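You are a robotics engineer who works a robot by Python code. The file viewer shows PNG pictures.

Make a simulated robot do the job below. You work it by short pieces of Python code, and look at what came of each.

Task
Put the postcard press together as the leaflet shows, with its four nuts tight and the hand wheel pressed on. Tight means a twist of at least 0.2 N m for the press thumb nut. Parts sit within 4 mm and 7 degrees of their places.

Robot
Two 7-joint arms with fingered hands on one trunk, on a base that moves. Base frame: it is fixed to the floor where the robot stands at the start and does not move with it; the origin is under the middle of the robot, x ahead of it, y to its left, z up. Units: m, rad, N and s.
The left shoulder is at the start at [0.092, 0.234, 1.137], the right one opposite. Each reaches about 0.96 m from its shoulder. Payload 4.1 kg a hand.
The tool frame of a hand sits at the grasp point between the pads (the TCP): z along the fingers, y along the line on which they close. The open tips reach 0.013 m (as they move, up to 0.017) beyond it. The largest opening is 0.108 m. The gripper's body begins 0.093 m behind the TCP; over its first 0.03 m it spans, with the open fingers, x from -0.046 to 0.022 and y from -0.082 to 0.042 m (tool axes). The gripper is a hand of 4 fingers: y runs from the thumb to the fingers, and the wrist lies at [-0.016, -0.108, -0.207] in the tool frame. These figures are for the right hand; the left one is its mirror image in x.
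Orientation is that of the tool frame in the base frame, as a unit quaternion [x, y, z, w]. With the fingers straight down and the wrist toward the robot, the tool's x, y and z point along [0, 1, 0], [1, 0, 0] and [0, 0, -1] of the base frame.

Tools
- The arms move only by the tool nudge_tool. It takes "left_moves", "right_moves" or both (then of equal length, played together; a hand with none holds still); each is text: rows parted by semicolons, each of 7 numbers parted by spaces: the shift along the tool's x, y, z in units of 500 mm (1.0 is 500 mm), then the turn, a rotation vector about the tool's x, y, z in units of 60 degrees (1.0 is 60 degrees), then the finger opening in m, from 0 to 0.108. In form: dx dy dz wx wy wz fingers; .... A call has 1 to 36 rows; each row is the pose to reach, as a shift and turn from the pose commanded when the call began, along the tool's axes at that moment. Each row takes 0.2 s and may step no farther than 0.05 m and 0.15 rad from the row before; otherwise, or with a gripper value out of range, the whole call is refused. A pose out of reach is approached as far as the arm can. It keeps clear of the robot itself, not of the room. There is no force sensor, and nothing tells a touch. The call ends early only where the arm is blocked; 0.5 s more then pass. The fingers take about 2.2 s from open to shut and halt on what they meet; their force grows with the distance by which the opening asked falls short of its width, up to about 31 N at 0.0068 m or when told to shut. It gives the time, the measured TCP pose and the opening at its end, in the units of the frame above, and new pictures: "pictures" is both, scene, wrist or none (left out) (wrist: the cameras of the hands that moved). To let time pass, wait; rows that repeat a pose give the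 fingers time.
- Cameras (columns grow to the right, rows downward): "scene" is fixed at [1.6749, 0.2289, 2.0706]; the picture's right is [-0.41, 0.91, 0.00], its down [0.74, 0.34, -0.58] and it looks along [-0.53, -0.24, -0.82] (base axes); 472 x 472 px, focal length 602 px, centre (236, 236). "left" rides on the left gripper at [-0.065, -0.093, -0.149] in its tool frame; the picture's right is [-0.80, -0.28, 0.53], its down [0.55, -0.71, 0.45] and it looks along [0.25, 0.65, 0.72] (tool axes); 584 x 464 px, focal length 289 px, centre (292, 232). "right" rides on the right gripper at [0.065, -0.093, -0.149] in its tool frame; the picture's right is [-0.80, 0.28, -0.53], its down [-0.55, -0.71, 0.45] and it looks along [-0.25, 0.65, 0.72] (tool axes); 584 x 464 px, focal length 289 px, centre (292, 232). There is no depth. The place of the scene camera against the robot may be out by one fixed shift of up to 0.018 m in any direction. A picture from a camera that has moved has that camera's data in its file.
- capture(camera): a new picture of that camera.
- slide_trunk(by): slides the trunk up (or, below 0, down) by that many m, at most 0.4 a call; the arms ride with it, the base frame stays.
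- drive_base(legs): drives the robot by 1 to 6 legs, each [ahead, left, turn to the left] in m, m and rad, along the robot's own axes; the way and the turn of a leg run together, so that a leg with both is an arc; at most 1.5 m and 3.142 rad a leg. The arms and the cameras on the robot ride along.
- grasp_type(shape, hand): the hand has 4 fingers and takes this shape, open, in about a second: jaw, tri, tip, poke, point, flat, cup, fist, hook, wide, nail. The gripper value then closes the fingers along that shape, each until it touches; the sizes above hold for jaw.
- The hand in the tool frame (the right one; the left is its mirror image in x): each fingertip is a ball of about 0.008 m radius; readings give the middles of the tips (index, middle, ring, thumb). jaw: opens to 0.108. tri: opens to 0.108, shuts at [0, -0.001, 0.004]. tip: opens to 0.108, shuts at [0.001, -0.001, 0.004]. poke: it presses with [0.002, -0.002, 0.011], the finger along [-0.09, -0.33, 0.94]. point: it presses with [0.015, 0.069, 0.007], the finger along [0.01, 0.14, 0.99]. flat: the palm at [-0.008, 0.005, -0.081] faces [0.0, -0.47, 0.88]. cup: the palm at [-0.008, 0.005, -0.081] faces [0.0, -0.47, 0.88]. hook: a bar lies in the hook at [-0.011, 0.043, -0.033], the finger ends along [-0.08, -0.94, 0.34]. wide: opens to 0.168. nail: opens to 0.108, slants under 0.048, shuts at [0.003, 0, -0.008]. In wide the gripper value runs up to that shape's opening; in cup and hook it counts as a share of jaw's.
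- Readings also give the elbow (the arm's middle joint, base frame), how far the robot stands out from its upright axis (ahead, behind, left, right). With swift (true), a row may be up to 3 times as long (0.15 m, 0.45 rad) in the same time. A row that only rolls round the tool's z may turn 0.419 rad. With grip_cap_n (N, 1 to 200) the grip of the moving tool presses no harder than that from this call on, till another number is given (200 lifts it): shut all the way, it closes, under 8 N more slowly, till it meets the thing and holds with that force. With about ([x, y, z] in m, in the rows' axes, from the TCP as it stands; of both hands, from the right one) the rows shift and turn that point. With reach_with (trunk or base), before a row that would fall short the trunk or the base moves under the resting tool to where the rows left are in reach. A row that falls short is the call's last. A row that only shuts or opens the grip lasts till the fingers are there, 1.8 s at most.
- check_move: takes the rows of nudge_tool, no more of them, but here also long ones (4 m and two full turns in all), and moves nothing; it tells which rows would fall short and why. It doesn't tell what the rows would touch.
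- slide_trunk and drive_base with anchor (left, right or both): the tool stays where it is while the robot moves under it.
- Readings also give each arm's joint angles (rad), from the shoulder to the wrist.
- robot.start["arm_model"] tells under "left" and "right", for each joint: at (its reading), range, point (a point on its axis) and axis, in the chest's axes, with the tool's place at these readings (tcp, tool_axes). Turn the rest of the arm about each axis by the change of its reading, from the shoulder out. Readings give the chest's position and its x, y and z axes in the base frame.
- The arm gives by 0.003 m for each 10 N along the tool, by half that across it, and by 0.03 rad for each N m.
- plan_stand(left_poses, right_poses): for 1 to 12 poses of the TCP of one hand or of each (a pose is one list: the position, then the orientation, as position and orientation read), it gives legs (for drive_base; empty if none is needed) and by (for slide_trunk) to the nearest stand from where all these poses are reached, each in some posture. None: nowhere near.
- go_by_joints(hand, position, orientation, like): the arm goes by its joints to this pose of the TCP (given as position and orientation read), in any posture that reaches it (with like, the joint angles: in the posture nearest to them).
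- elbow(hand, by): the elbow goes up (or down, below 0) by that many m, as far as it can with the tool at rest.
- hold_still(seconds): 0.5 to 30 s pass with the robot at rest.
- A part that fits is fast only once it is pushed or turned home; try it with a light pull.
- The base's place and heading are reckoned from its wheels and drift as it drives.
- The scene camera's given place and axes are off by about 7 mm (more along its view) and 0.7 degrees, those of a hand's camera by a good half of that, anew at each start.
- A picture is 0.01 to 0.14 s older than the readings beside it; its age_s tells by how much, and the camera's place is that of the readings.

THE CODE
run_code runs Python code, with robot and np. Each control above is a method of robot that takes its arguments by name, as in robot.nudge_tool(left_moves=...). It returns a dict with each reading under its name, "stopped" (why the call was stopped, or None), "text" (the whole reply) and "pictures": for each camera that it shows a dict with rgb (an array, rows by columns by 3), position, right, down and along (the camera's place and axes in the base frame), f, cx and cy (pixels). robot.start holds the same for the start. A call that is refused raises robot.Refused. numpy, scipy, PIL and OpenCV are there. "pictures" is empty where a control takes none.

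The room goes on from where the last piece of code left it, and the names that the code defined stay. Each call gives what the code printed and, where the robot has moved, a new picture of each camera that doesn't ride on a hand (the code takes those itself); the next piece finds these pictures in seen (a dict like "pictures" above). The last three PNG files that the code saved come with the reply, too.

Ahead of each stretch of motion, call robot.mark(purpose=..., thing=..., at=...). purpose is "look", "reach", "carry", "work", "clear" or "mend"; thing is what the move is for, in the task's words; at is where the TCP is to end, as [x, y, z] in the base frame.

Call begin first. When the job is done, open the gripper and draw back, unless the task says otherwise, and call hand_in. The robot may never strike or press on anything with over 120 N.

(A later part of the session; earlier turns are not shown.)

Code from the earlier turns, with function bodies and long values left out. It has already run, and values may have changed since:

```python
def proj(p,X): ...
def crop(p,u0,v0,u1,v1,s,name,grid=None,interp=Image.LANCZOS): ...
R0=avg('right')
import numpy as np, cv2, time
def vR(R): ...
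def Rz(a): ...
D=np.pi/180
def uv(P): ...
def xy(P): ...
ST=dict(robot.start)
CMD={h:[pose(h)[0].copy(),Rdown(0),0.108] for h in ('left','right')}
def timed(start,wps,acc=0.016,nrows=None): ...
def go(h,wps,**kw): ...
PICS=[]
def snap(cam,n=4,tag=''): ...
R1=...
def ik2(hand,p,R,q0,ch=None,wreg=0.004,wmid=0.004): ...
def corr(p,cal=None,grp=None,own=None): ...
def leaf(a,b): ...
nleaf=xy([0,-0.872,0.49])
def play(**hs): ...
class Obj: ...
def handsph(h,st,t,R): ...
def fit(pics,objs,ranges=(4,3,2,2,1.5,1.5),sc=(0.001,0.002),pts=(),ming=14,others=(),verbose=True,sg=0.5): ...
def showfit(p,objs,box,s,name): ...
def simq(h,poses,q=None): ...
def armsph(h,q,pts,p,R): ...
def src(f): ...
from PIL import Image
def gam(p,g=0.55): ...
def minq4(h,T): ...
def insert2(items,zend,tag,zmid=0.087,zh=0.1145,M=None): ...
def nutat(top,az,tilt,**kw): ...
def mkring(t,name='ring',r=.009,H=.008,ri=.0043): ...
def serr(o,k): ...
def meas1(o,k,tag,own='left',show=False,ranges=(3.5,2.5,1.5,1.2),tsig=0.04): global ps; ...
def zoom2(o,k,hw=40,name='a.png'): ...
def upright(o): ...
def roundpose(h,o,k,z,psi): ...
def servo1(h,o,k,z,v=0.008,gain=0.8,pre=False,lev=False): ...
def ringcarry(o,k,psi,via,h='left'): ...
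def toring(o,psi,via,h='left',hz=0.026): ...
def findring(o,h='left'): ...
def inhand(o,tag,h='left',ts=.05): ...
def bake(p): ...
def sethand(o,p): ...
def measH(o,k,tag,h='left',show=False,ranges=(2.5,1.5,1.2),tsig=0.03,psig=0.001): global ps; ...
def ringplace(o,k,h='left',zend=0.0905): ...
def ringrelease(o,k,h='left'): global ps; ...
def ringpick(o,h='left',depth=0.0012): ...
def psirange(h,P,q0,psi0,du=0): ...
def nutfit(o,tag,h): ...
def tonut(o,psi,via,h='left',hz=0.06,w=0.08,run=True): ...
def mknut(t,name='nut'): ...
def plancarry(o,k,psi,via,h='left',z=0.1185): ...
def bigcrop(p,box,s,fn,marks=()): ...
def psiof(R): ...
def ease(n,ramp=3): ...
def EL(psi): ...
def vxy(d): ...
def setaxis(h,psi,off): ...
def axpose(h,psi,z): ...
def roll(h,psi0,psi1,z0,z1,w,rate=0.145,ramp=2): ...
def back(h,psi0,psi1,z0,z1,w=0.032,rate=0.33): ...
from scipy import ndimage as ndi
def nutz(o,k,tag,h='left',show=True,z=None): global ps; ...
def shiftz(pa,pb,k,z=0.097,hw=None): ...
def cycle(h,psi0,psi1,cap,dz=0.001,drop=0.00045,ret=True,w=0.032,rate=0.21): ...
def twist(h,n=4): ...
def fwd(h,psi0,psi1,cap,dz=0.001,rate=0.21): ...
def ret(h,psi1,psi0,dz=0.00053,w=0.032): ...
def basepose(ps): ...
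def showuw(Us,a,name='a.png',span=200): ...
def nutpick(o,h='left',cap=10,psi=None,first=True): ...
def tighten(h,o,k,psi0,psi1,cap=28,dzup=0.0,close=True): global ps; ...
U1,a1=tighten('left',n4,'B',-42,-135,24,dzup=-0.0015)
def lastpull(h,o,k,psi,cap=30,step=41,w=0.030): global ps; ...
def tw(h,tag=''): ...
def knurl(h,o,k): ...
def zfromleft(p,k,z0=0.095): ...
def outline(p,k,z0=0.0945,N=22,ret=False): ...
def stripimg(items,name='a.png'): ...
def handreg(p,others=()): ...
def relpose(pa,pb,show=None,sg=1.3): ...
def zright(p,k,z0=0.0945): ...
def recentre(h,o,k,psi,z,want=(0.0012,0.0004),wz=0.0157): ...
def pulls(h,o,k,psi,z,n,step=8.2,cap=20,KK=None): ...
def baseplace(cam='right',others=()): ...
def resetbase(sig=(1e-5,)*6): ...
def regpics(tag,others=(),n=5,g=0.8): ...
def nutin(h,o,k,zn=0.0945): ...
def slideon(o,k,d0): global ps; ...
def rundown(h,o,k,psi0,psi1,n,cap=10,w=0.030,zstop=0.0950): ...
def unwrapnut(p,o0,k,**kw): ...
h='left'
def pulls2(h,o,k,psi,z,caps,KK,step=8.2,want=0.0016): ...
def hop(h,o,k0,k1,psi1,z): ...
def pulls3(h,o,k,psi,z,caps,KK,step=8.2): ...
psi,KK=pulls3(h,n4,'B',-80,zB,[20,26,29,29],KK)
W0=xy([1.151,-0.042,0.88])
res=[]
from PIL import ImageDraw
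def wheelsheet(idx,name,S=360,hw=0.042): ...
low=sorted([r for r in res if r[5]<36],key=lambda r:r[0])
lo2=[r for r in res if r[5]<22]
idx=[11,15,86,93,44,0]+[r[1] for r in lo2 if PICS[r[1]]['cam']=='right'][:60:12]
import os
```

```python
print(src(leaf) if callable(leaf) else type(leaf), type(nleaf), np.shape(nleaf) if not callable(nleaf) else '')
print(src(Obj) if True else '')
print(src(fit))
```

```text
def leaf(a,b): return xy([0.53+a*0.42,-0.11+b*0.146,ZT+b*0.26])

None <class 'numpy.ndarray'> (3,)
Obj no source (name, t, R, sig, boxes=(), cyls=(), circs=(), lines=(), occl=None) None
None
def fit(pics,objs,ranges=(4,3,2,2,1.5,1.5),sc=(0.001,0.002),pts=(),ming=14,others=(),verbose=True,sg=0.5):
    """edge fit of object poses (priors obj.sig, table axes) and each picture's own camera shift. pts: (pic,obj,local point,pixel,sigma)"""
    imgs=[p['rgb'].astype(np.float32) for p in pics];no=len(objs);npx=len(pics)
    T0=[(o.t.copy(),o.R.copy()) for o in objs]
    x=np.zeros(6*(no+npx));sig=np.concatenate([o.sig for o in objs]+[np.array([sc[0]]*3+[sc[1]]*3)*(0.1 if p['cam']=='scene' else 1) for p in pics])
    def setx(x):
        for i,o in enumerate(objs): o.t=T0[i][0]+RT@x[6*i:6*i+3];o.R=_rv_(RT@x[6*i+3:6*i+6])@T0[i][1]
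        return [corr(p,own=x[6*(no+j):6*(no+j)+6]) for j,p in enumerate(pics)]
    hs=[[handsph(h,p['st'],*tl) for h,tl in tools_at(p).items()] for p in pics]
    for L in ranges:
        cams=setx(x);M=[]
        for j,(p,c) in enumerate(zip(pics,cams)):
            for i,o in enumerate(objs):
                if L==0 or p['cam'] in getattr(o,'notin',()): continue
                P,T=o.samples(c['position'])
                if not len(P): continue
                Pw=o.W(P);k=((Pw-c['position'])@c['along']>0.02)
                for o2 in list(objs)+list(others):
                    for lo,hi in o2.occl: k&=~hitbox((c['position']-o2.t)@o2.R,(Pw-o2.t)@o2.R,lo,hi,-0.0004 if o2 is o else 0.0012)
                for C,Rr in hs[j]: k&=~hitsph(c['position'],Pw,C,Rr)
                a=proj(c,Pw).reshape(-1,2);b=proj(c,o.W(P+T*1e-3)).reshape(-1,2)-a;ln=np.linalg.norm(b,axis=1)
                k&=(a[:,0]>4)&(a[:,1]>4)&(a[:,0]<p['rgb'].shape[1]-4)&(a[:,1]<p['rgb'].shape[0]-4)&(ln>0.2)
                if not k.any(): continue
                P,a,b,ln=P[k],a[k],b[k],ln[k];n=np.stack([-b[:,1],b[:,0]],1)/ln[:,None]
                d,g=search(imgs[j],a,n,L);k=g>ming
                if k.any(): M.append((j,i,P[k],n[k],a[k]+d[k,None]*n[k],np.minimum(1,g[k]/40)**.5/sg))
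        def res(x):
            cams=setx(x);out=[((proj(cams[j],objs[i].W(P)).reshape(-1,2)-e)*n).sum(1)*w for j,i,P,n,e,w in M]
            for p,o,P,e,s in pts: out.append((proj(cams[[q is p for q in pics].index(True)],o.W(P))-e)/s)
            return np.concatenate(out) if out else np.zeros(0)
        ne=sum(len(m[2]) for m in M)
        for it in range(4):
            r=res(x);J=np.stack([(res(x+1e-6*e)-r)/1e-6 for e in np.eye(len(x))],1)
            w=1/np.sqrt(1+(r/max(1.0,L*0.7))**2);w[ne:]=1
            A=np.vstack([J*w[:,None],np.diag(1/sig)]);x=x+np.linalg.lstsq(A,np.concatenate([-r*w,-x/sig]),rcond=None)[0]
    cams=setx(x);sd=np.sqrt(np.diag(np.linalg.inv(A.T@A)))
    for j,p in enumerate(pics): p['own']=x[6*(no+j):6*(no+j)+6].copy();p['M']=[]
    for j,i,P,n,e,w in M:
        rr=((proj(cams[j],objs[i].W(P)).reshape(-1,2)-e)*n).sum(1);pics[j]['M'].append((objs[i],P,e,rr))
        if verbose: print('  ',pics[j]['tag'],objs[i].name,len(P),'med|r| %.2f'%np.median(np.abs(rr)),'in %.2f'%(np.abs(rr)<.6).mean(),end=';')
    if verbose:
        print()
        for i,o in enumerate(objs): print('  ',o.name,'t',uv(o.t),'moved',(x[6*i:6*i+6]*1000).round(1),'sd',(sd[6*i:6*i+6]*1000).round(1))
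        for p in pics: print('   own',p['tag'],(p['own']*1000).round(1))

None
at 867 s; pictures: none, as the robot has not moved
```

```python
def mkwheel(t,r=0.0245,amp=0.001,z0=0.009,z1=0.019,name='wheel',rh=0.009,hub=True,zt=0.023):
    o=Obj(name,t,np.eye(3),(.003,.003,1e-5,1e-4,1e-4,.2));o.r,o.amp,o.z0,o.z1,o.rh,o.zt=r,amp,z0,z1,rh,zt;o.occl=[((-r*.68,-r*.68,z0),(r*.68,r*.68,z1))]
    def samples(cw,step=0.0015):
        c=(cw-o.t)@o.R;th=np.arange(0,2*np.pi,2*np.pi/96);rr=o.r+o.amp*np.cos(12*th);dr=-12*o.amp*np.sin(12*th)
        Q=np.c_[rr*np.cos(th),rr*np.sin(th)];Tq=np.c_[dr*np.cos(th)-rr*np.sin(th),dr*np.sin(th)+rr*np.cos(th),0*th];Tq/=np.linalg.norm(Tq,axis=1)[:,None]
        face=(np.c_[np.cos(th),np.sin(th)]*(c[:2]-Q)).sum(1)>0;P=[];T=[]
        el=(c[2]-o.z1)/max(np.hypot(*c[:2]),1e-6)
        k1=face|((c[2]>o.z1)&(el>0.45));P.append(np.c_[Q,0*th+o.z1][k1]);T.append(Tq[k1])
        k0=face|(c[2]<o.z0);P.append(np.c_[Q,0*th+o.z0][k0]);T.append(Tq[k0])
        d=np.hypot(*c[:2]);a=np.arctan2(c[1],c[0])
        def sil(r,za,zb,n):
            if d<=r: return
            for s in(-1,1):
                b=a+s*np.arccos(r/d);P.append(np.c_[np.full(n,r*np.cos(b)),np.full(n,r*np.sin(b)),np.linspace(za,zb,n)]);T.append(np.tile([0,0,1.],(n,1)))
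        sil(o.r+o.amp*0.6,o.z0+.001,o.z1-.001,5);n0=sum(len(x) for x in P)
        if hub:
            sil(o.rh,0.0005,o.z0-0.001,6);t2=th[::3];H=np.c_[o.rh*np.cos(t2),o.rh*np.sin(t2),0*t2];kh=((H[:,:2]*(c[:2]-H[:,:2])).sum(1)>0)|(c[2]<0);P.append(H[kh]);T.append(np.c_[-np.sin(t2),np.cos(t2),0*t2][kh])
        P=np.vstack(P);T=np.vstack(T);k=np.ones(len(P),bool)
        if c[2]>o.z0:
            f=(o.z0-P[n0:,2])/(c[2]-P[n0:,2]);X=P[n0:]+(c-P[n0:])*f[:,None];k[n0:]=np.hypot(X[:,0],X[:,1])>o.r+o.amp+0.0005
        return P[k],T[k]
    o.samples=samples;return o
WP=[gam(PICS[i],0.6) for i in(245,243,105,69,142,44,129)]
def score(par,ph,verbose=False):
    o=mkwheel(xy([1.151,-0.042,0.8675]),*par);o.R=Rz(ph)
    pp=[dict(p) for p in WP];fit(pp,[o],ranges=(6,4,3,2),sc=(.0012,.002),verbose=False,ming=10)
    rr=np.concatenate([m[3] for p in pp for m in p['M']]);return float(np.mean(np.minimum(np.abs(rr),1.5))),len(rr),o,pp
best=[]
for ph in np.arange(0,30,7.5)*D:
    s=score((0.0245,0.001,0.009,0.019),ph);best.append((s[0],ph));print(round(ph/D,1),s[:2],uv(s[2].t),vR(s[2].R)[2]/D)
```

```text
0.0 (0.3371311497056407, 684) [ 1.1523 -0.0421  0.8675] 8.473757892865494
7.5 (0.33222608772316775, 684) [ 1.1523 -0.0421  0.8675] 8.490371550366048
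15.0 (0.33073334310604124, 684) [ 1.1523 -0.0421  0.8675] 8.515174808722842
22.5 (0.9405529118214587, 564) [ 1.1522 -0.0412  0.8675] 19.296621343364286
at 867 s; pictures: none, as the robot has not moved
```

```python
c0=leaf(0.5,0.5);cand=[]
for i,p in enumerate(PICS[:30]):
    if p['cam']=='scene': continue
    c=corr(p);d=c0-c['position']
    if d@c['along']>0:
        u,v=proj(c,c0);cand.append((i,p['tag'],round(float(np.linalg.norm(d)),2),int(u),int(v),round(float((d/np.linalg.norm(d))@nleaf),2),uv(c['position']).round(2).tolist()))
for x in cand: print(x)
```

```text
(0, 'R1', 0.24, 17, 292, -0.91, [0.69, -0.19, 1.18])
(1, 'aisle', 0.74, 1868, -1079, 0.28, [0.41, 0.45, 1.44])
(2, 'L2', 0.71, 333, 86, 0.43, [0.47, 0.51, 1.35])
(3, 'start pose travel', 0.45, 214, 440, -0.48, [0.52, -0.06, 1.38])
(5, 'L3', 1.07, 352, -15, 0.62, [0.46, 0.93, 1.36])
(6, 'L4', 0.74, 290, 113, 0.02, [1.34, 0.18, 1.36])
(7, 'R4', 0.49, 261, 419, 0.14, [0.79, 0.26, 1.38])
(9, 'L5', 0.51, 239, 10, 0.42, [1.13, 0.27, 1.11])
(10, 'R5', 0.54, 239, 151, 0.58, [0.52, 0.42, 1.17])
(11, 'L6', 0.49, 199, -47, 0.52, [1.11, 0.28, 1.03])
(12, 'L7', 0.49, 199, -47, 0.52, [1.11, 0.28, 1.03])
(13, 'R6', 0.54, 246, 138, 0.59, [0.51, 0.42, 1.16])
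(15, 'L8', 0.51, 145, 12, 0.55, [1.12, 0.31, 1.03])
(16, 'L9', 0.51, 145, 11, 0.55, [1.12, 0.3, 1.03])
(17, 'La', 0.34, 72, 633, 0.51, [0.72, 0.25, 1.16])
(18, 'Ra', 0.51, 253, 115, 0.57, [0.45, 0.36, 1.11])
(19, 'Lb', 0.35, 92, 621, 0.5, [0.69, 0.27, 1.17])
(20, 'Rb', 0.51, 253, 115, 0.57, [0.44, 0.37, 1.11])
(21, 'Lc', 0.34, 60, 647, 0.54, [0.69, 0.26, 1.15])
(22, 'Rc', 0.51, 252, 114, 0.57, [0.44, 0.37, 1.11])
(23, 'Ld', 0.34, 37, 661, 0.55, [0.69, 0.26, 1.14])
(24, 'Rd', 0.51, 252, 114, 0.57, [0.44, 0.37, 1.11])
(25, 'Le', 0.32, -85, 755, 0.66, [0.69, 0.26, 1.1])
(26, 'Re', 0.51, 252, 115, 0.57, [0.44, 0.37, 1.11])
(27, 'Rx', 0.51, 251, 114, 0.57, [0.44, 0.36, 1.11])
(28, 'Rx', 0.51, 252, 115, 0.57, [0.45, 0.36, 1.11])
(29, 'Lp2', 0.45, 103, 153, 0.35, [1.12, 0.19, 1.09])
at 867 s; pictures: none, as the robot has not moved
```

```python
from scipy.optimize import minimize
par=np.array([0.0245,0.001,0.009,0.019]);ph=8.5*D
for it_ in range(2):
    for j,st_ in enumerate((0.0004,0.0002,0.001,0.001)):
        sc_=[score(par+np.eye(4)[j]*st_*s,ph)[0] for s in(-1,0,1)];a_=(sc_[0]+sc_[2])/2-sc_[1];b_=(sc_[2]-sc_[0])/2
        par[j]+=st_*np.clip(-b_/(2*a_) if a_>0 else -np.sign(b_),-1.5,1.5)
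    print(par*1000,sc_)
s=score(par,ph);WH=s[2];print(s[:2],uv(WH.t),vR(WH.R)[2]/D)
ims=[]
for p in s[3][:6]:
    c=corr(p);u,v=proj(c,WH.t+[0,0,0.015]);r=int(0.036*c['f']/((WH.t-c['position'])@c['along']));ims.append(np.array(showfit(p,[WH],(int(u)-r,int(v)-r,int(u)+r,int(v)+r),480/2/r,'a.png').resize((480,480))))
Image.fromarray(np.vstack([np.hstack(ims[:3]),np.hstack(ims[3:])])).save('a.png')
Image.fromarray(PICS[0]['rgb']).resize((1168,928),Image.LANCZOS).save('b.png')
print({k:(v['position'],uv(v['position'])) for k,v in robot.start['pictures'].items()})
```

```text
[25.1     0.9158  9.0778 18.9413] [0.3231647197801685, 0.2872082508007058, 0.33273038539703664]
[24.8479  0.9029  9.1416 18.9185] [0.32280606679776036, 0.28150784665400475, 0.32675978274251005]
(0.2820972946835246, 683) [ 1.1521 -0.043   0.8675] 8.526059798191454
{'scene': (array([1.6749, 0.2289, 2.0706]), array([1.5677, 0.6324, 2.0706])), 'right': (array([ 0.362 , -0.2811,  1.2375]), array([ 0.4199, -0.1838,  1.2375])), 'left': (array([0.5891, 0.0302, 1.3209]), array([0.5637, 0.1737, 1.3209]))}
at 867 s; pictures: a.png, b.png
```

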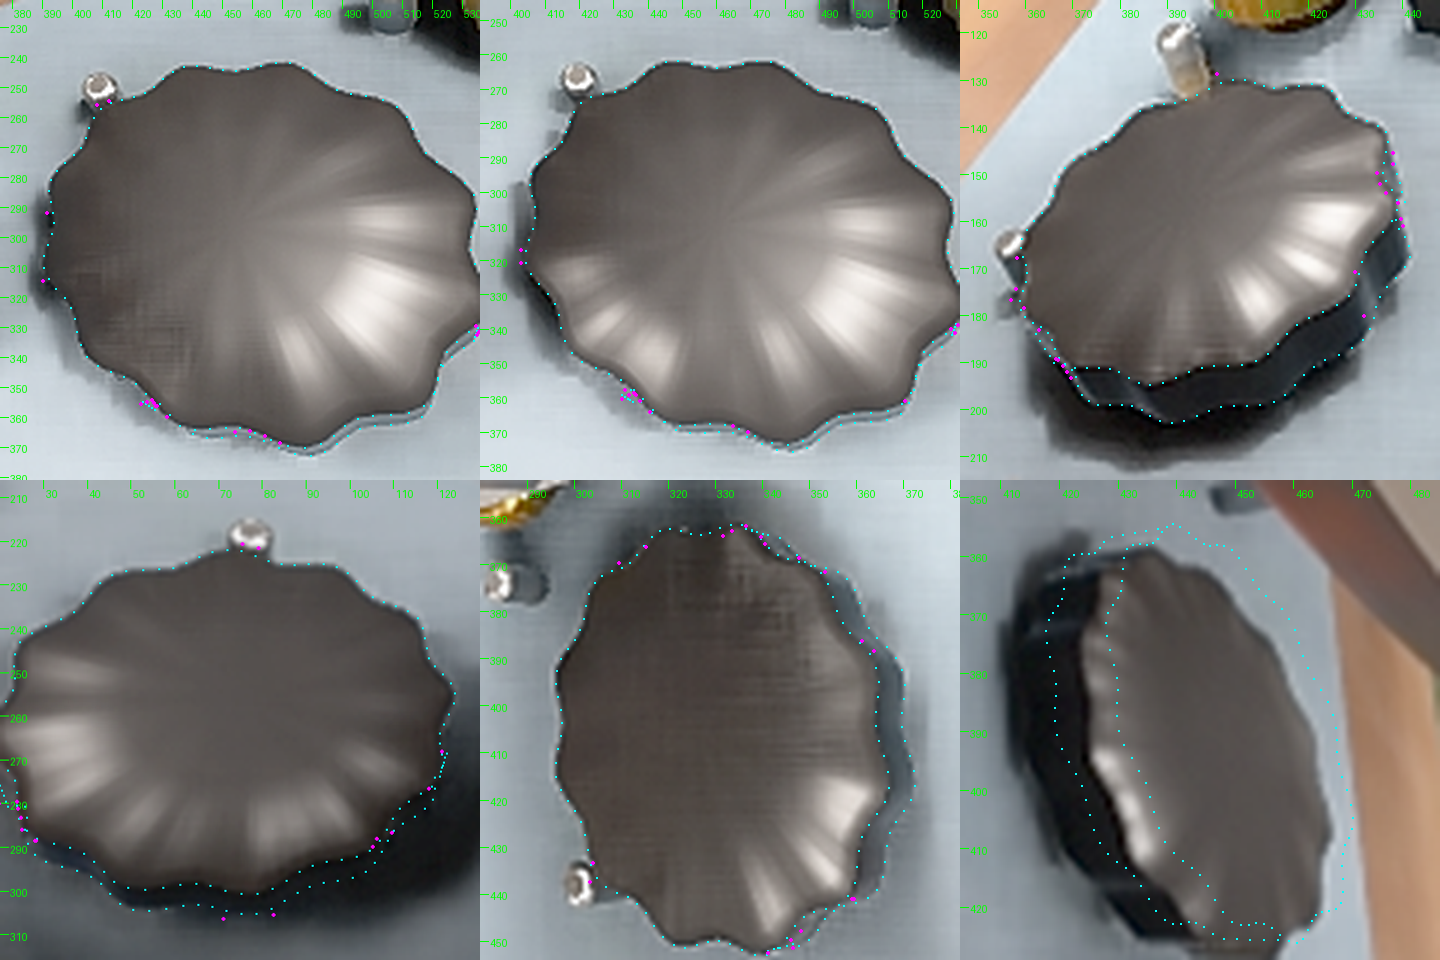

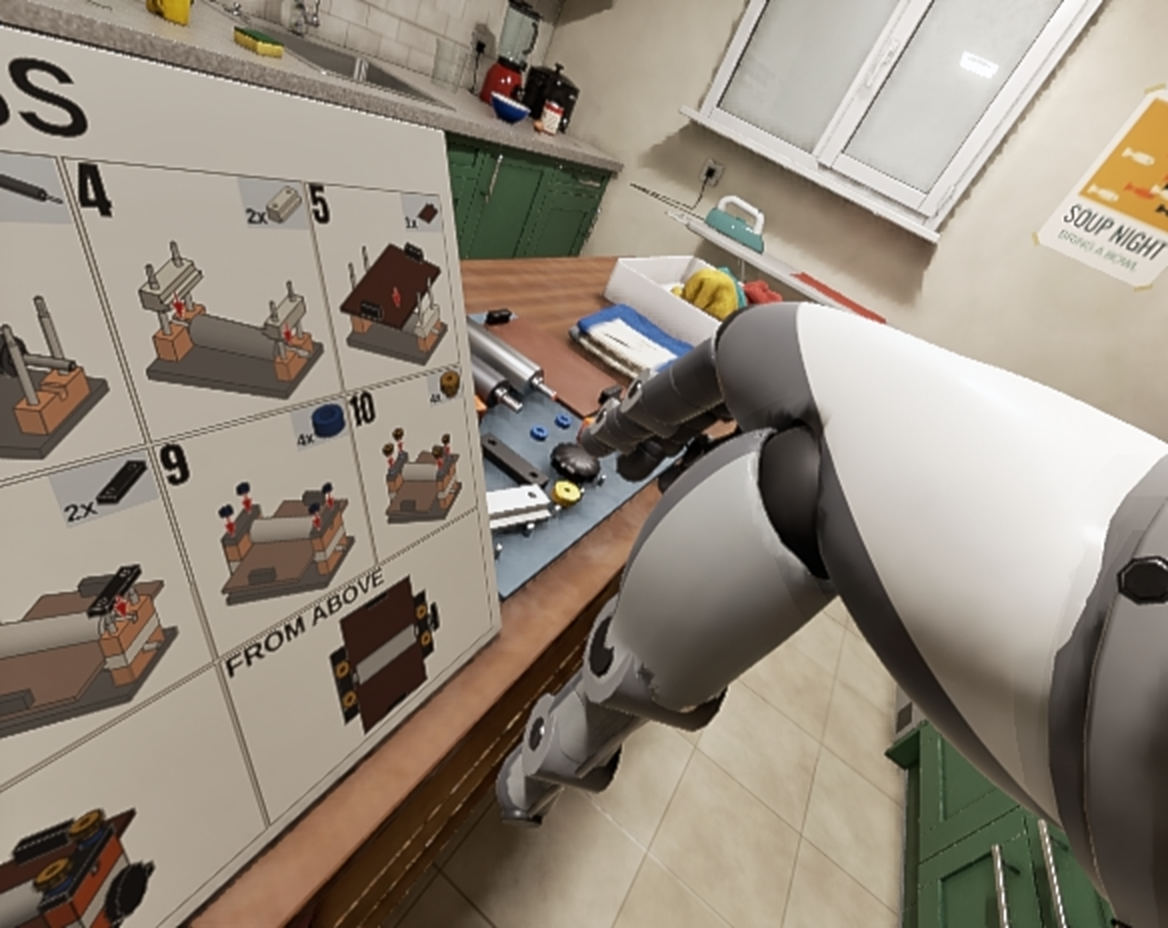

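```python
def rectleaf(p,a0,a1,b0,b1,W,name):
    H=int(W*(b1-b0)*0.298/((a1-a0)*0.42));A,B=np.meshgrid(np.linspace(a0,a1,W),np.linspace(b1,b0,H));P=np.array([leaf(0,0)])+A.reshape(-1,1)*(leaf(1,0)-leaf(0,0))+B.reshape(-1,1)*(leaf(0,1)-leaf(0,0))
    U=proj(corr(p),P)-0.5;im=np.stack([ndi.map_coordinates(p['rgb'][...,j].astype(float),U.T[::-1],order=3) for j in range(3)],-1).reshape(H,W,3);Image.fromarray(np.clip(im,0,255).astype(np.uint8)).save(name)
rectleaf(gam(PICS[0],0.6),0.45,1.05,-0.05,0.4,1400,'a.png')
sr=dict(robot.start['pictures']['right']);Image.fromarray(gam(sr,0.7)['rgb']).resize((1168,928),Image.LANCZOS).save('b.png')
```

```text
at 867 s; pictures: a.png, b.png
```

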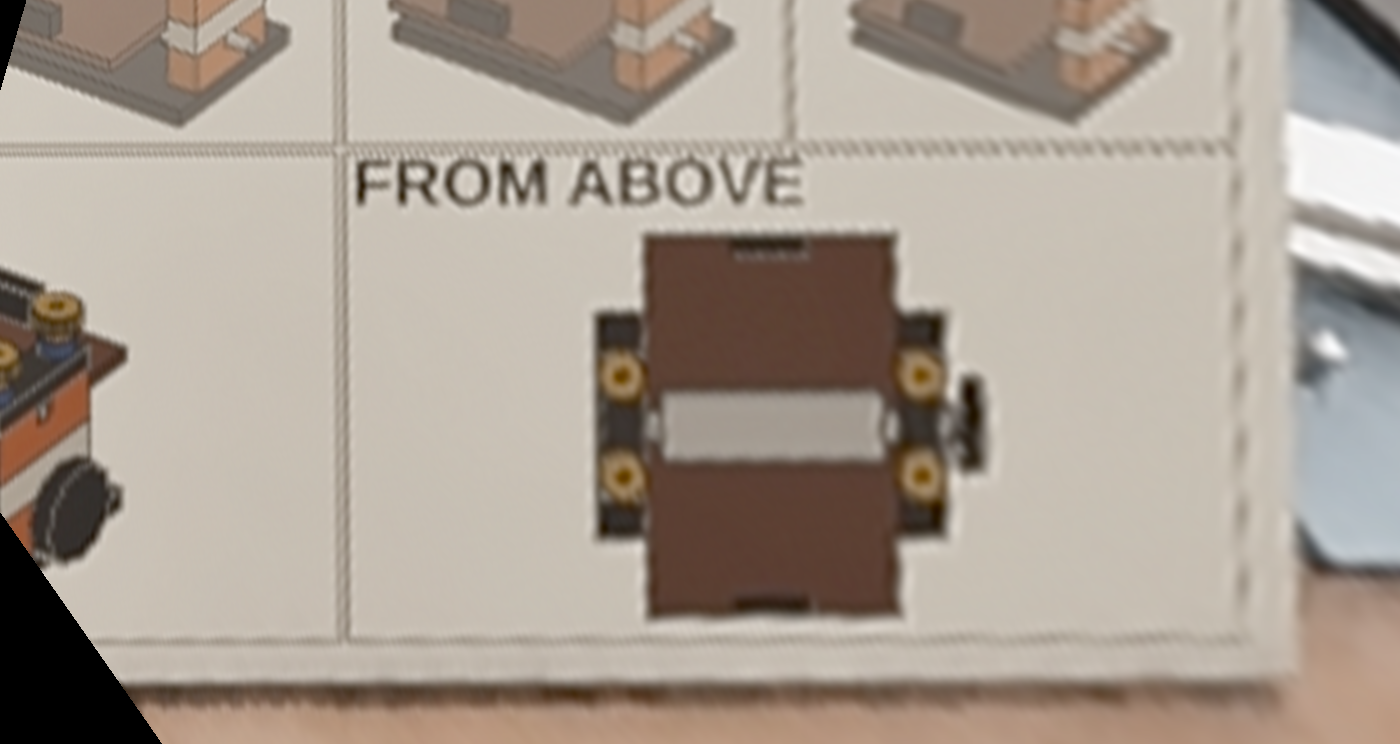

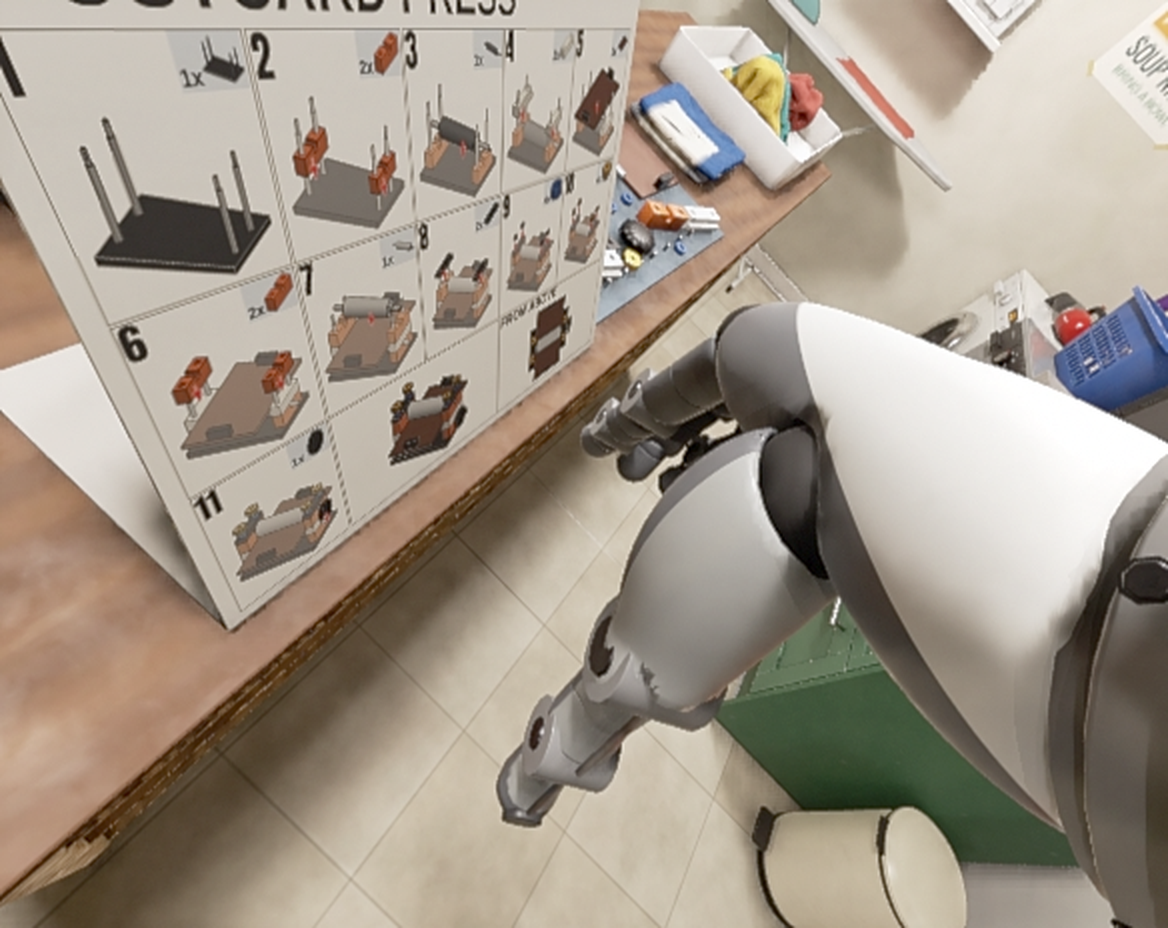

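```python
ps=snap('scene',6,'sW0');pl=snap('left',3,'lW0');pr=snap('right',3,'rW0')
Image.fromarray(ps['rgb']).resize((1180,1180),Image.LANCZOS).save('a.png')
Image.fromarray(np.hstack([pl['rgb'],pr['rgb']])).save('b.png')
print([p['tag'] for p in PICS][:80])
import os;print([f for f in os.listdir('.') if f.endswith('png')][:100], os.getcwd())
print({k:(np.round(v,3).tolist() if not isinstance(v,(str,dict,type(None))) else v) for k,v in ST.items() if k not in('pictures','text','arm_model')})
```

```text
['R1', 'aisle', 'L2', 'start pose travel', '', 'L3', 'L4', 'R4', 'arrive', 'L5', 'R5', 'L6', 'L7', 'R6', '', 'L8', 'L9', 'La', 'Ra', 'Lb', 'Rb', 'Lc', 'Rc', 'Ld', 'Rd', 'Le', 'Re', 'Rx', 'Rx', 'Lp2', 'Lg2', 'Lf', 'Rf', 'Lg', 'Rg', 'Lh', 'Rh', 'Li', 'Ri', 'Lj', 'Rj', 'Rs', 'Lw2', 'Rpd', 'Rgd', 'Rhd', 'Lk', 'Rk', 'Ll', 'Rl', 'Lm', 'Rm', 'Ln', 'Rn', 'Lo', 'Ro', 'Lp', 'Rp', 'Lq', 'Rq', 'Lq', 'Rq', 'Lq', 'Rq', 'Lq', 'Rq', 'Lq', 'Rq', 'Lr', 'Rr', 'r0', 'l0', 's0', 'r1', 'r1b', 'l1', 'r2', 'r3', 'Rw1a', 'Rw1']
['r.png', 'a.png', 'c.png', 's.png', 'l.png', 'left.png', 'b.png', 'right.png'] /workdir/runs/start0
{'stopped': None, 'clock': 866.5, 'left_position': [0.795, -0.022, 0.986], 'left_orientation': [0.948, -0.317, -0.001, -0.001], 'left_width': 0.036, 'left_shape': 'tri', 'left_fingertips': [[-0.009, 0.024, 0.005], [0.01, 0.024, 0.004], [0.027, -0.007, -0.061], [0.002, -0.025, 0.002]], 'left_joint angles': [1.751, 0.609, -1.991, 2.047, 0.674, -0.888, 1.878], 'left_elbow': [1.16, 0.003, 1.36], 'right_position': [0.375, 0.087, 0.957], 'right_orientation': [0.815, 0.58, 0.0, -0.001], 'right_width': 0.04, 'right_shape': 'tri', 'right_fingertips': [[0.009, 0.028, 0.004], [-0.009, 0.027, 0.004], [-0.026, -0.007, -0.06], [-0.002, -0.029, 0.003]], 'right_joint angles': [1.098, 1.41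, -1.342, 1.41, 2.377, -1.152, -1.506], 'right_elbow': [0.355, 0.397, 1.287], 'trunk travel left (down, up)': [-0.765, 0.175], 'robot x, y, heading': [0.977, 0.519, -1.811], 'stands out': [0.638, 0.292, 0.376, 0.646], 'chest position': [0.979, 0.535, 1.262], 'chest axes': [[-0.237, -0.971, 0.011], [0.972, -0.237, -0.0], [0.003, 0.01, 1.0]], "right joints allow a turn about the tool's z of": [0.698, -2.094], "left joints allow a turn about the tool's z of": [4.363, -1.745], 'right hand out of reach, approached as far as the arm can': 'row 13 (row 13: joint 3 at its end (1 is at the shoulder); short by 0.027 m and 0.017 rad)', 'stopped in row 5 (left hand)': 'the arm was blocked; the commanded pose is now the measured one', 'stopped in row 3 (left hand)': 'the arm was blocked; the commanded pose is now the measured one'}
at 867 s; pictures: a.png, b.png
```

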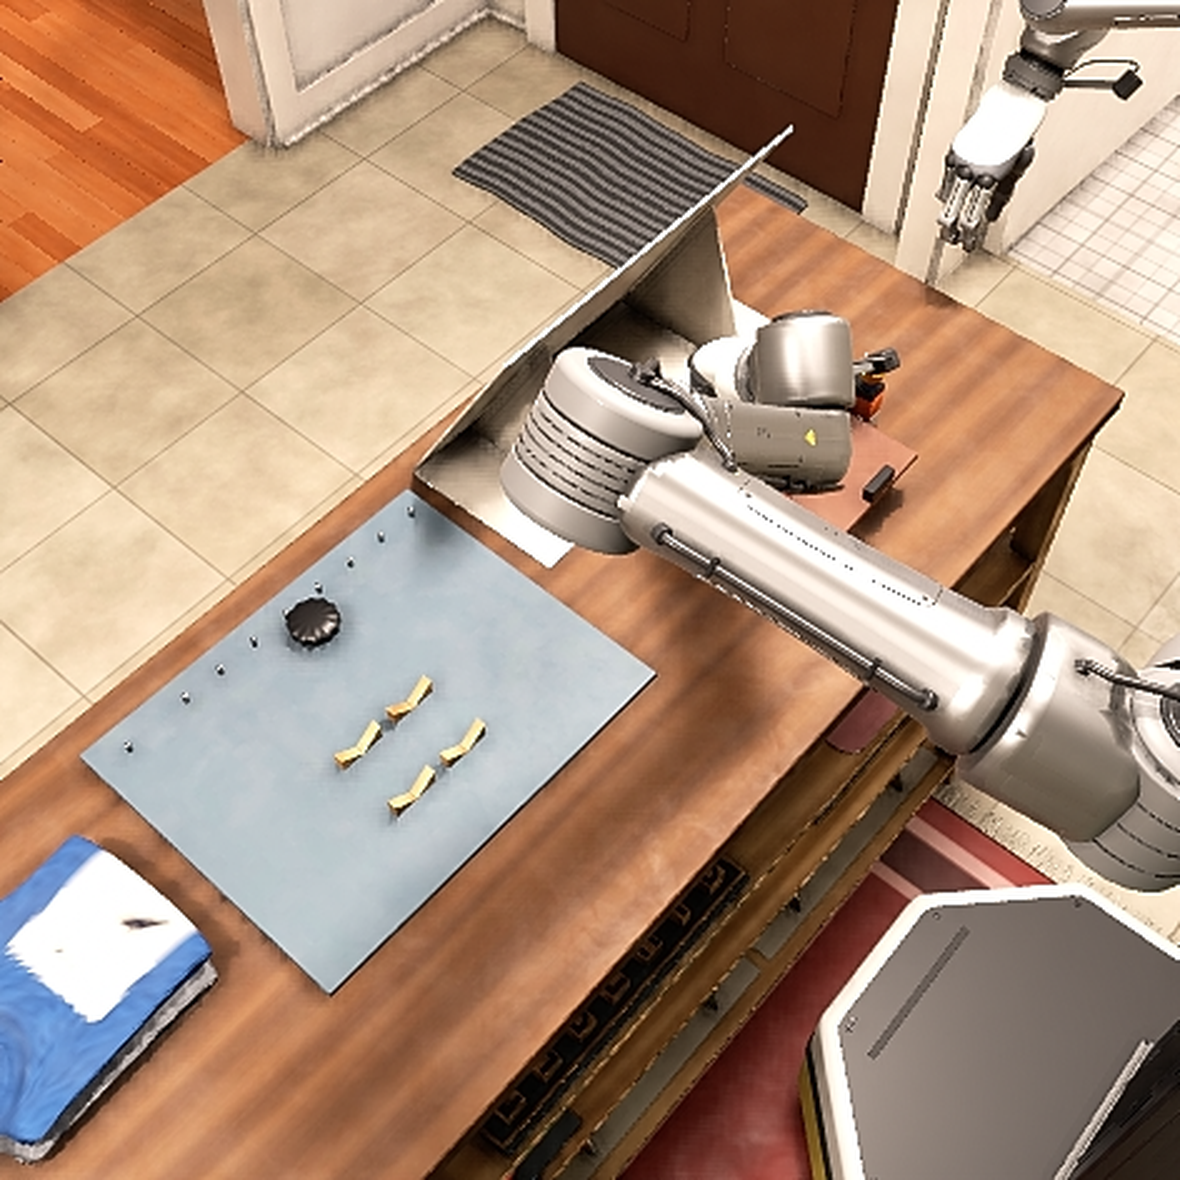

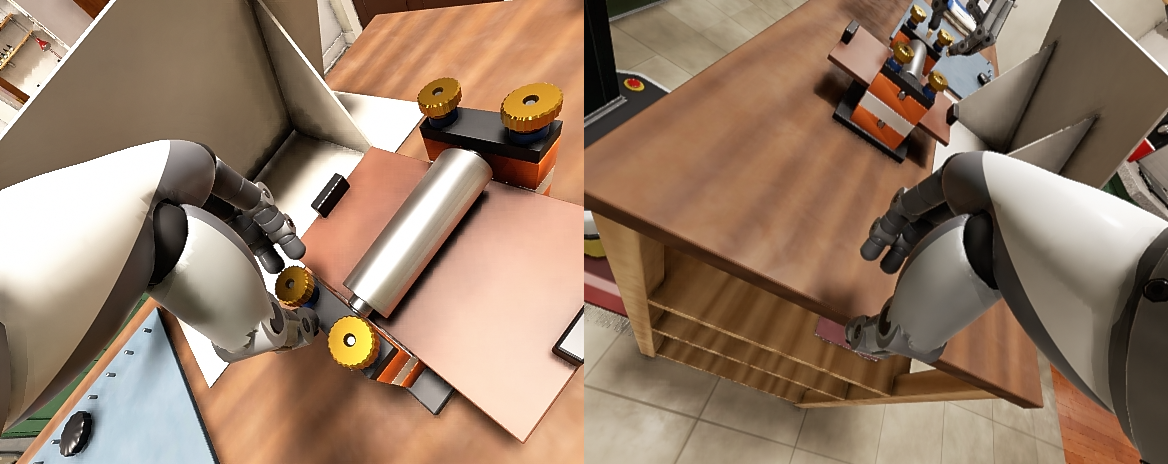

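```python
ims=[PICS[i]['rgb'] for i in range(12)]
ims=[np.array(Image.fromarray(i).resize((438,348))) for i in ims]
Image.fromarray(np.vstack([np.hstack(ims[i*4:i*4+4]) for i in range(3)])).save('a.png')
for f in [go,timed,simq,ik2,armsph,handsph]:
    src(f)
print([ (i,PICS[i]['tag']) for i in range(12)])
```

```text
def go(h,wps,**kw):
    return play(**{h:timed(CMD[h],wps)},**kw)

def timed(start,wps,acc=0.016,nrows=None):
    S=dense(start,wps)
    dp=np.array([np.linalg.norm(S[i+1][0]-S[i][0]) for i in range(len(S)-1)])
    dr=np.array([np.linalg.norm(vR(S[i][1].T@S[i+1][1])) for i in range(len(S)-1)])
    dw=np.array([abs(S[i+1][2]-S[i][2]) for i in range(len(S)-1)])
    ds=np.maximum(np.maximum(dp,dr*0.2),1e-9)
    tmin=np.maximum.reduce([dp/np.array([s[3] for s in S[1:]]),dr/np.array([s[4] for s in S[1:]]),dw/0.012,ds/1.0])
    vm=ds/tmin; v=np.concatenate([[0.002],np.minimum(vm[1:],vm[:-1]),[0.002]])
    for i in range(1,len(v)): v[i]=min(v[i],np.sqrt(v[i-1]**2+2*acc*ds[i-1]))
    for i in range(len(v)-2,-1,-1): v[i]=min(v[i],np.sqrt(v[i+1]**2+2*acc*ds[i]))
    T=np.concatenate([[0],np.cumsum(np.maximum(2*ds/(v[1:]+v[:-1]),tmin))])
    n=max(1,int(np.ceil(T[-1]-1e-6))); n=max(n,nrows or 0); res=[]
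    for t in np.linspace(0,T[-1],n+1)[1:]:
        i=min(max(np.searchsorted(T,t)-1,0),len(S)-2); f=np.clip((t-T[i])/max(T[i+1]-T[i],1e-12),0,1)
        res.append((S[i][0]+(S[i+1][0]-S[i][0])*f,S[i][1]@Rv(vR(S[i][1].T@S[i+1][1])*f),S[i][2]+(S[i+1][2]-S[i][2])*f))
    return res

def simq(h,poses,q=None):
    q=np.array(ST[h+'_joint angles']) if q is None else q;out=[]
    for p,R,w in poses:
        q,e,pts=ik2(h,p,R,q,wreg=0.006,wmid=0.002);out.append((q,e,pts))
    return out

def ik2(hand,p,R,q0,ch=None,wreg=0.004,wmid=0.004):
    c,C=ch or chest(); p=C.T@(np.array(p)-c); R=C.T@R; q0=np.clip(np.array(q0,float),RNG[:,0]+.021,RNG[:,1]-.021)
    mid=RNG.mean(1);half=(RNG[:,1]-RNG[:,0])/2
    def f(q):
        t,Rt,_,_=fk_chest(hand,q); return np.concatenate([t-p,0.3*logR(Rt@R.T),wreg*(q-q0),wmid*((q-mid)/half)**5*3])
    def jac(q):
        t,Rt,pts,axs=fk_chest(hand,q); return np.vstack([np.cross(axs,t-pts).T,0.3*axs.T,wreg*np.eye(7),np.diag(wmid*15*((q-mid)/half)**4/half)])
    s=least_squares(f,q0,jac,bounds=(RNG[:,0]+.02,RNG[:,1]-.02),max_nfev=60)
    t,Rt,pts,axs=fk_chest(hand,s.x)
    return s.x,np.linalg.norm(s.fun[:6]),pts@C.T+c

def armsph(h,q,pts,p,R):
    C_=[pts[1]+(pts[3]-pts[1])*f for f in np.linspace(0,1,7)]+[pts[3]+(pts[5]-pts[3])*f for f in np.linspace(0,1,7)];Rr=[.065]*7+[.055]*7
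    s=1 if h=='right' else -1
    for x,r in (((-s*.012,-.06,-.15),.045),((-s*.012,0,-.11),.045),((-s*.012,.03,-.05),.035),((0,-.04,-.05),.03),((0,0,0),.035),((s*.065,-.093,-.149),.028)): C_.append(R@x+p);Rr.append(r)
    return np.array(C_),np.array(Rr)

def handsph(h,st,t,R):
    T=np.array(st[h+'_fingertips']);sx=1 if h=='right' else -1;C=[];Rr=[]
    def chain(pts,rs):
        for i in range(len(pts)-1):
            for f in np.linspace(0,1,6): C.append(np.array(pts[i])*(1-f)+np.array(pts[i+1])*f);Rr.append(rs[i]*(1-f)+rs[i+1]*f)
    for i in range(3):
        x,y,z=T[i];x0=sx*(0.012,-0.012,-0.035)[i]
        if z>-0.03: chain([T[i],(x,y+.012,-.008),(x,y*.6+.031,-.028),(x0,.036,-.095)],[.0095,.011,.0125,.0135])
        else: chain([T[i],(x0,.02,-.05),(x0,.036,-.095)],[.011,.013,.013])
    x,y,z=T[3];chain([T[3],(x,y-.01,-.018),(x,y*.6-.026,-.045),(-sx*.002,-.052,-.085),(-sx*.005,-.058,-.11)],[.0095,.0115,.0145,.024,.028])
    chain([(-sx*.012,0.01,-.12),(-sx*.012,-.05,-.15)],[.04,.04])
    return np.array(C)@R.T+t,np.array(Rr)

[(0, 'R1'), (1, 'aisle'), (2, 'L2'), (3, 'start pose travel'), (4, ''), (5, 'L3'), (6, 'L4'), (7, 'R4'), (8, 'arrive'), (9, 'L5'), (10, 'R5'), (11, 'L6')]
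at 867 s; pictures: a.png
```

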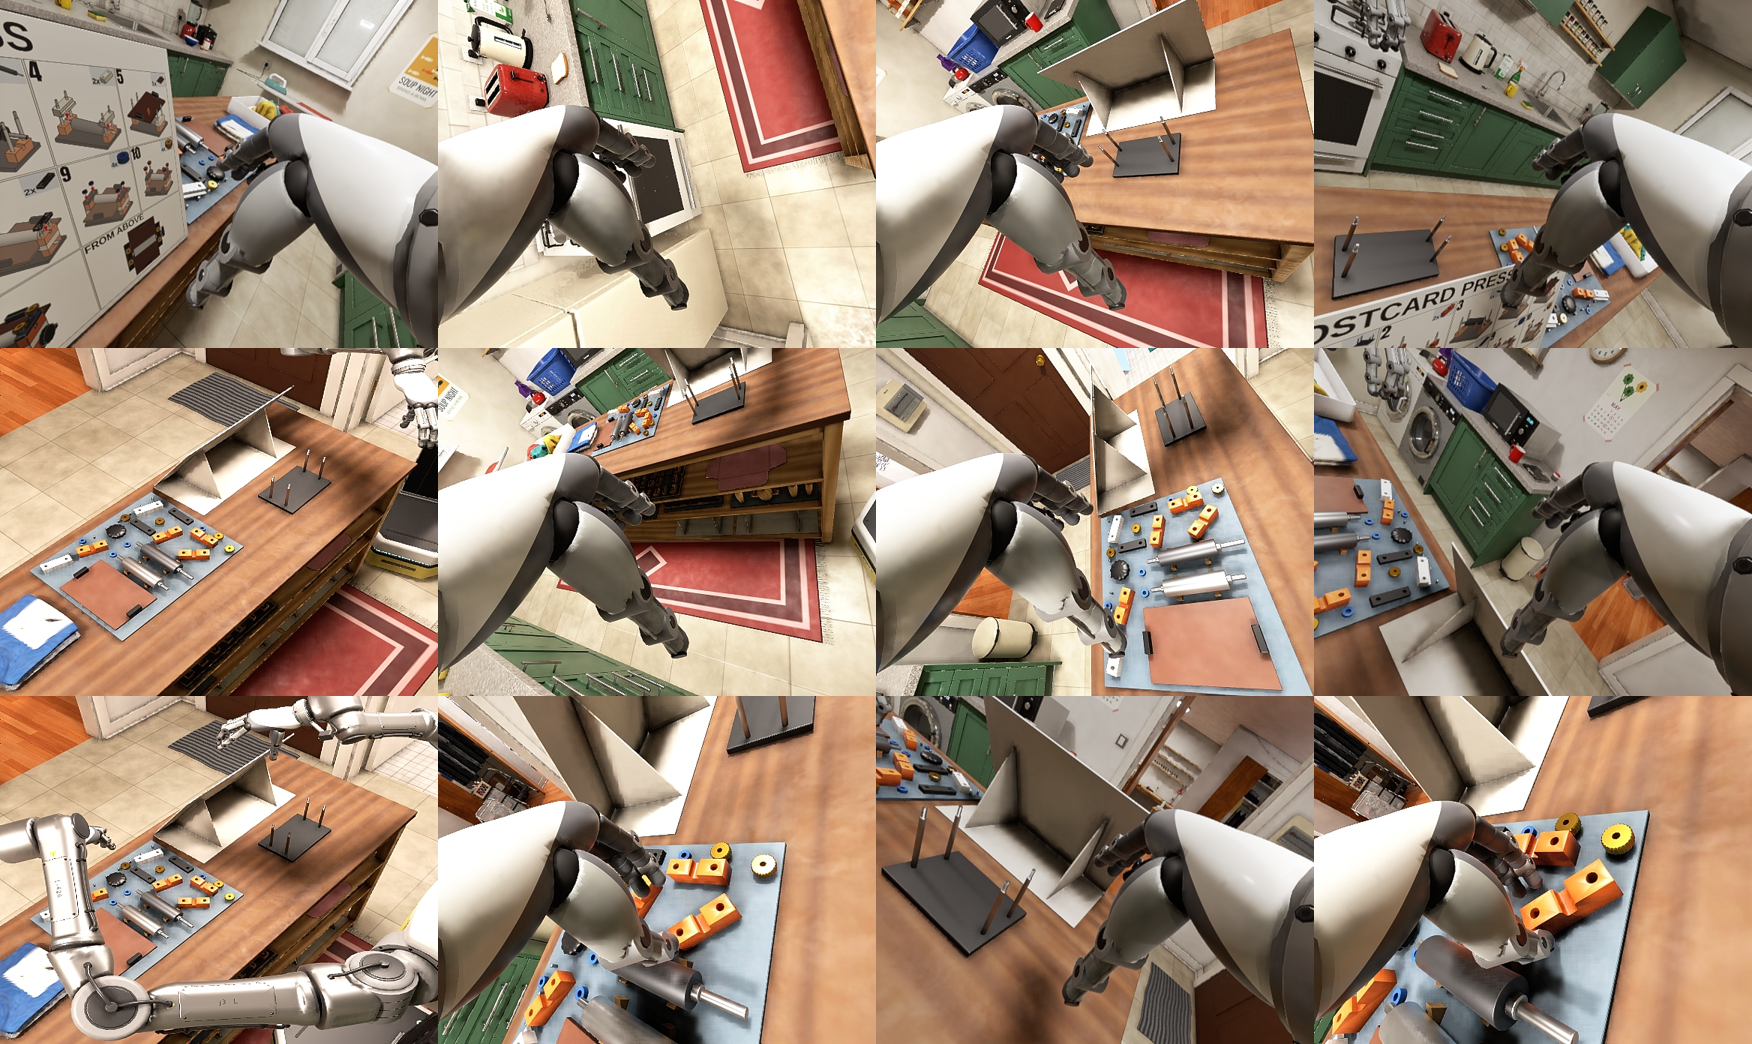

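```python
sp=robot.start['pictures'];print({k:v['rgb'].shape for k,v in sp.items()})
Image.fromarray(np.hstack([sp['left']['rgb'],sp['right']['rgb']])).resize((1752,696),Image.LANCZOS).save('a.png')
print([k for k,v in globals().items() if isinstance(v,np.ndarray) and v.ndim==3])
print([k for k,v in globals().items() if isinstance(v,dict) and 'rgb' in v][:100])
```

```text
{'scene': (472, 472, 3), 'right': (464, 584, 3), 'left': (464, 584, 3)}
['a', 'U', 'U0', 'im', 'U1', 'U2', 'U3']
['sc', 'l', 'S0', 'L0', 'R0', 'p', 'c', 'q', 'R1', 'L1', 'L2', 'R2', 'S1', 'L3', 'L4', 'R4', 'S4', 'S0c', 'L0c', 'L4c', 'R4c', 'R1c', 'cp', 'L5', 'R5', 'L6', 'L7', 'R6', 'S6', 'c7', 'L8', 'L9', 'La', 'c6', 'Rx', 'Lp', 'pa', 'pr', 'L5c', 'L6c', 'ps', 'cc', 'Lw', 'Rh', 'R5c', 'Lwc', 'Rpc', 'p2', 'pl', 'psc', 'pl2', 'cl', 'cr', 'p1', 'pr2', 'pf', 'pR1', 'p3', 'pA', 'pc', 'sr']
at 867 s; pictures: a.png
```

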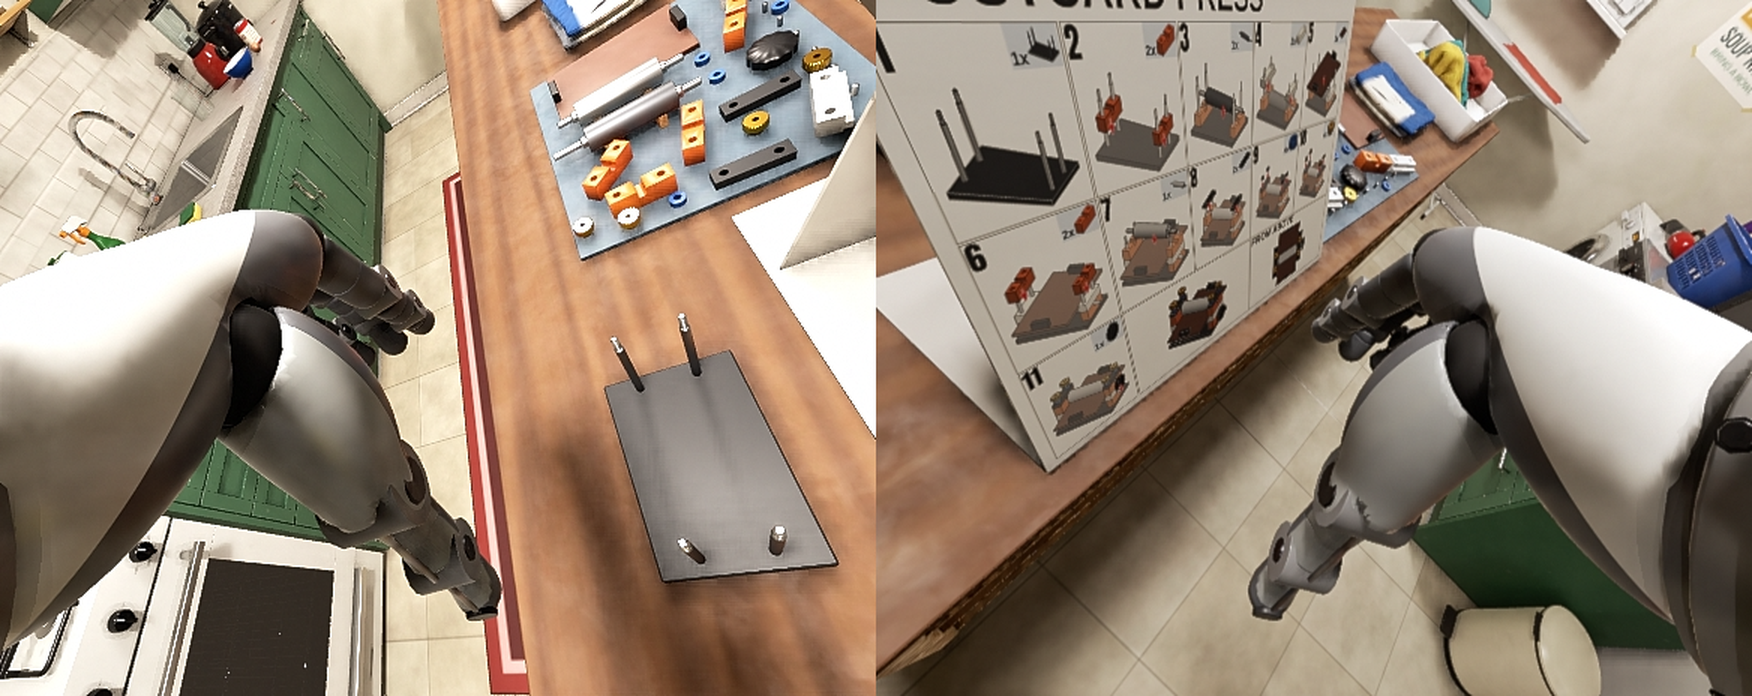

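```python
print([ (k,globals()[k].shape) for k in ['U','U0','U1','U2','U3']])
a=crop(R0,85,205,245,300,6,'x.png');b=crop(R1,0,280,240,440,4,'x.png')
W=Image.new('RGB',(960,570+640));W.paste(a,(0,0));W.paste(b,(0,570));W.save('a.png')
try: Image.fromarray(U1.astype(np.uint8)).save('b.png')
except Exception as e: print(e)
# best views of the wheel so far
cand=[]
for i,p in enumerate(PICS):
    if p.get('cam') not in('left','right'): continue
    c=corr(p);d=WH.t+[0,0,.012]-c['position'];z=d@c['along']
    if z<0.03: continue
    q=proj(c,WH.t+[0,0,.012])
    if 20<q[0]<564 and 20<q[1]<444:
        ux=q[0] if p['cam']=='left' else 584-q[0]
        if ux<310 and q[1]>140 and q[1]<430-0.25*ux: continue
        cand.append((round(float(np.linalg.norm(d)),3),round(float(np.degrees(np.arcsin(-d[2]/np.linalg.norm(d))))),i,p['tag'],q.round().tolist()))
print(sorted(cand)[:25]);print(sorted(cand,key=lambda x:x[1])[:15])
```

```text
[('U', (33, 360, 3)), ('U0', (33, 360, 3)), ('U1', (33, 360, 3)), ('U2', (33, 360, 3)), ('U3', (33, 360, 3))]
[(0.139, 74, 245, 'lb4e', [459.0, 301.0]), (0.14, 73, 246, 'b4a', [453.0, 298.0]), (0.141, 75, 244, 'lb4c', [456.0, 307.0]), (0.152, 76, 247, 'b4b', [458.0, 311.0]), (0.152, 76, 248, 'b4b', [458.0, 311.0]), (0.152, 76, 249, 'b4c', [457.0, 311.0]), (0.164, 76, 243, 'lb4', [461.0, 312.0]), (0.17, 64, 76, 'r2', [51.0, 240.0]), (0.17, 64, 77, 'r3', [51.0, 240.0]), (0.177, 63, 73, 'r1', [55.0, 233.0]), (0.177, 63, 74, 'r1b', [55.0, 233.0]), (0.183, 57, 143, 'lk2x', [300.0, 441.0]), (0.183, 57, 145, 'lk2y', [301.0, 442.0]), (0.21, 48, 105, 'ld', [396.0, 165.0]), (0.21, 48, 107, 'lg', [396.0, 166.0]), (0.22, 68, 69, 'Rr', [74.0, 264.0]), (0.22, 68, 70, 'r0', [74.0, 264.0]), (0.224, 64, 142, 'lk2', [333.0, 406.0]), (0.238, 54, 308, 'ln4a', [278.0, 363.0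]), (0.239, 38, 46, 'Lk', [549.0, 48.0]), (0.247, 41, 106, 'rd', [182.0, 120.0]), (0.247, 41, 108, 'rg', [182.0, 120.0]), (0.257, 57, 103, 'lo', [415.0, 211.0]), (0.277, 48, 42, 'Lw2', [547.0, 127.0]), (0.295, 50, 104, 'ro', [162.0, 168.0])]
[(0.974, 13, 418, 'Rn2e', [403.0, 80.0]), (0.974, 13, 420, 'Rn2f', [403.0, 80.0]), (0.974, 13, 422, 'Rn2g', [403.0, 80.0]), (0.974, 13, 424, 'Rn2i', [403.0, 80.0]), (0.974, 13, 426, 'Rn2j', [403.0, 80.0]), (0.974, 13, 430, 'Rn2r429', [403.0, 80.0]), (0.975, 13, 432, 'Rn2r431', [402.0, 79.0]), (0.975, 13, 434, 'Rn2r433', [402.0, 79.0]), (0.974, 13, 438, 'Rn2r437', [403.0, 81.0]), (0.974, 13, 440, 'Rn2r439', [403.0, 80.0]), (0.974, 13, 442, 'Rn2r441', [403.0, 81.0]), (0.974, 13, 470, 'Rn1e', [403.0, 81.0]), (0.974, 13, 472, 'Rn1f', [403.0, 81.0]), (0.974, 13, 474, 'Rn1g', [403.0, 81.0]), (0.974, 13, 476, 'Rn1i', [403.0, 81.0])]
at 867 s; pictures: x.png, a.png, b.png
```

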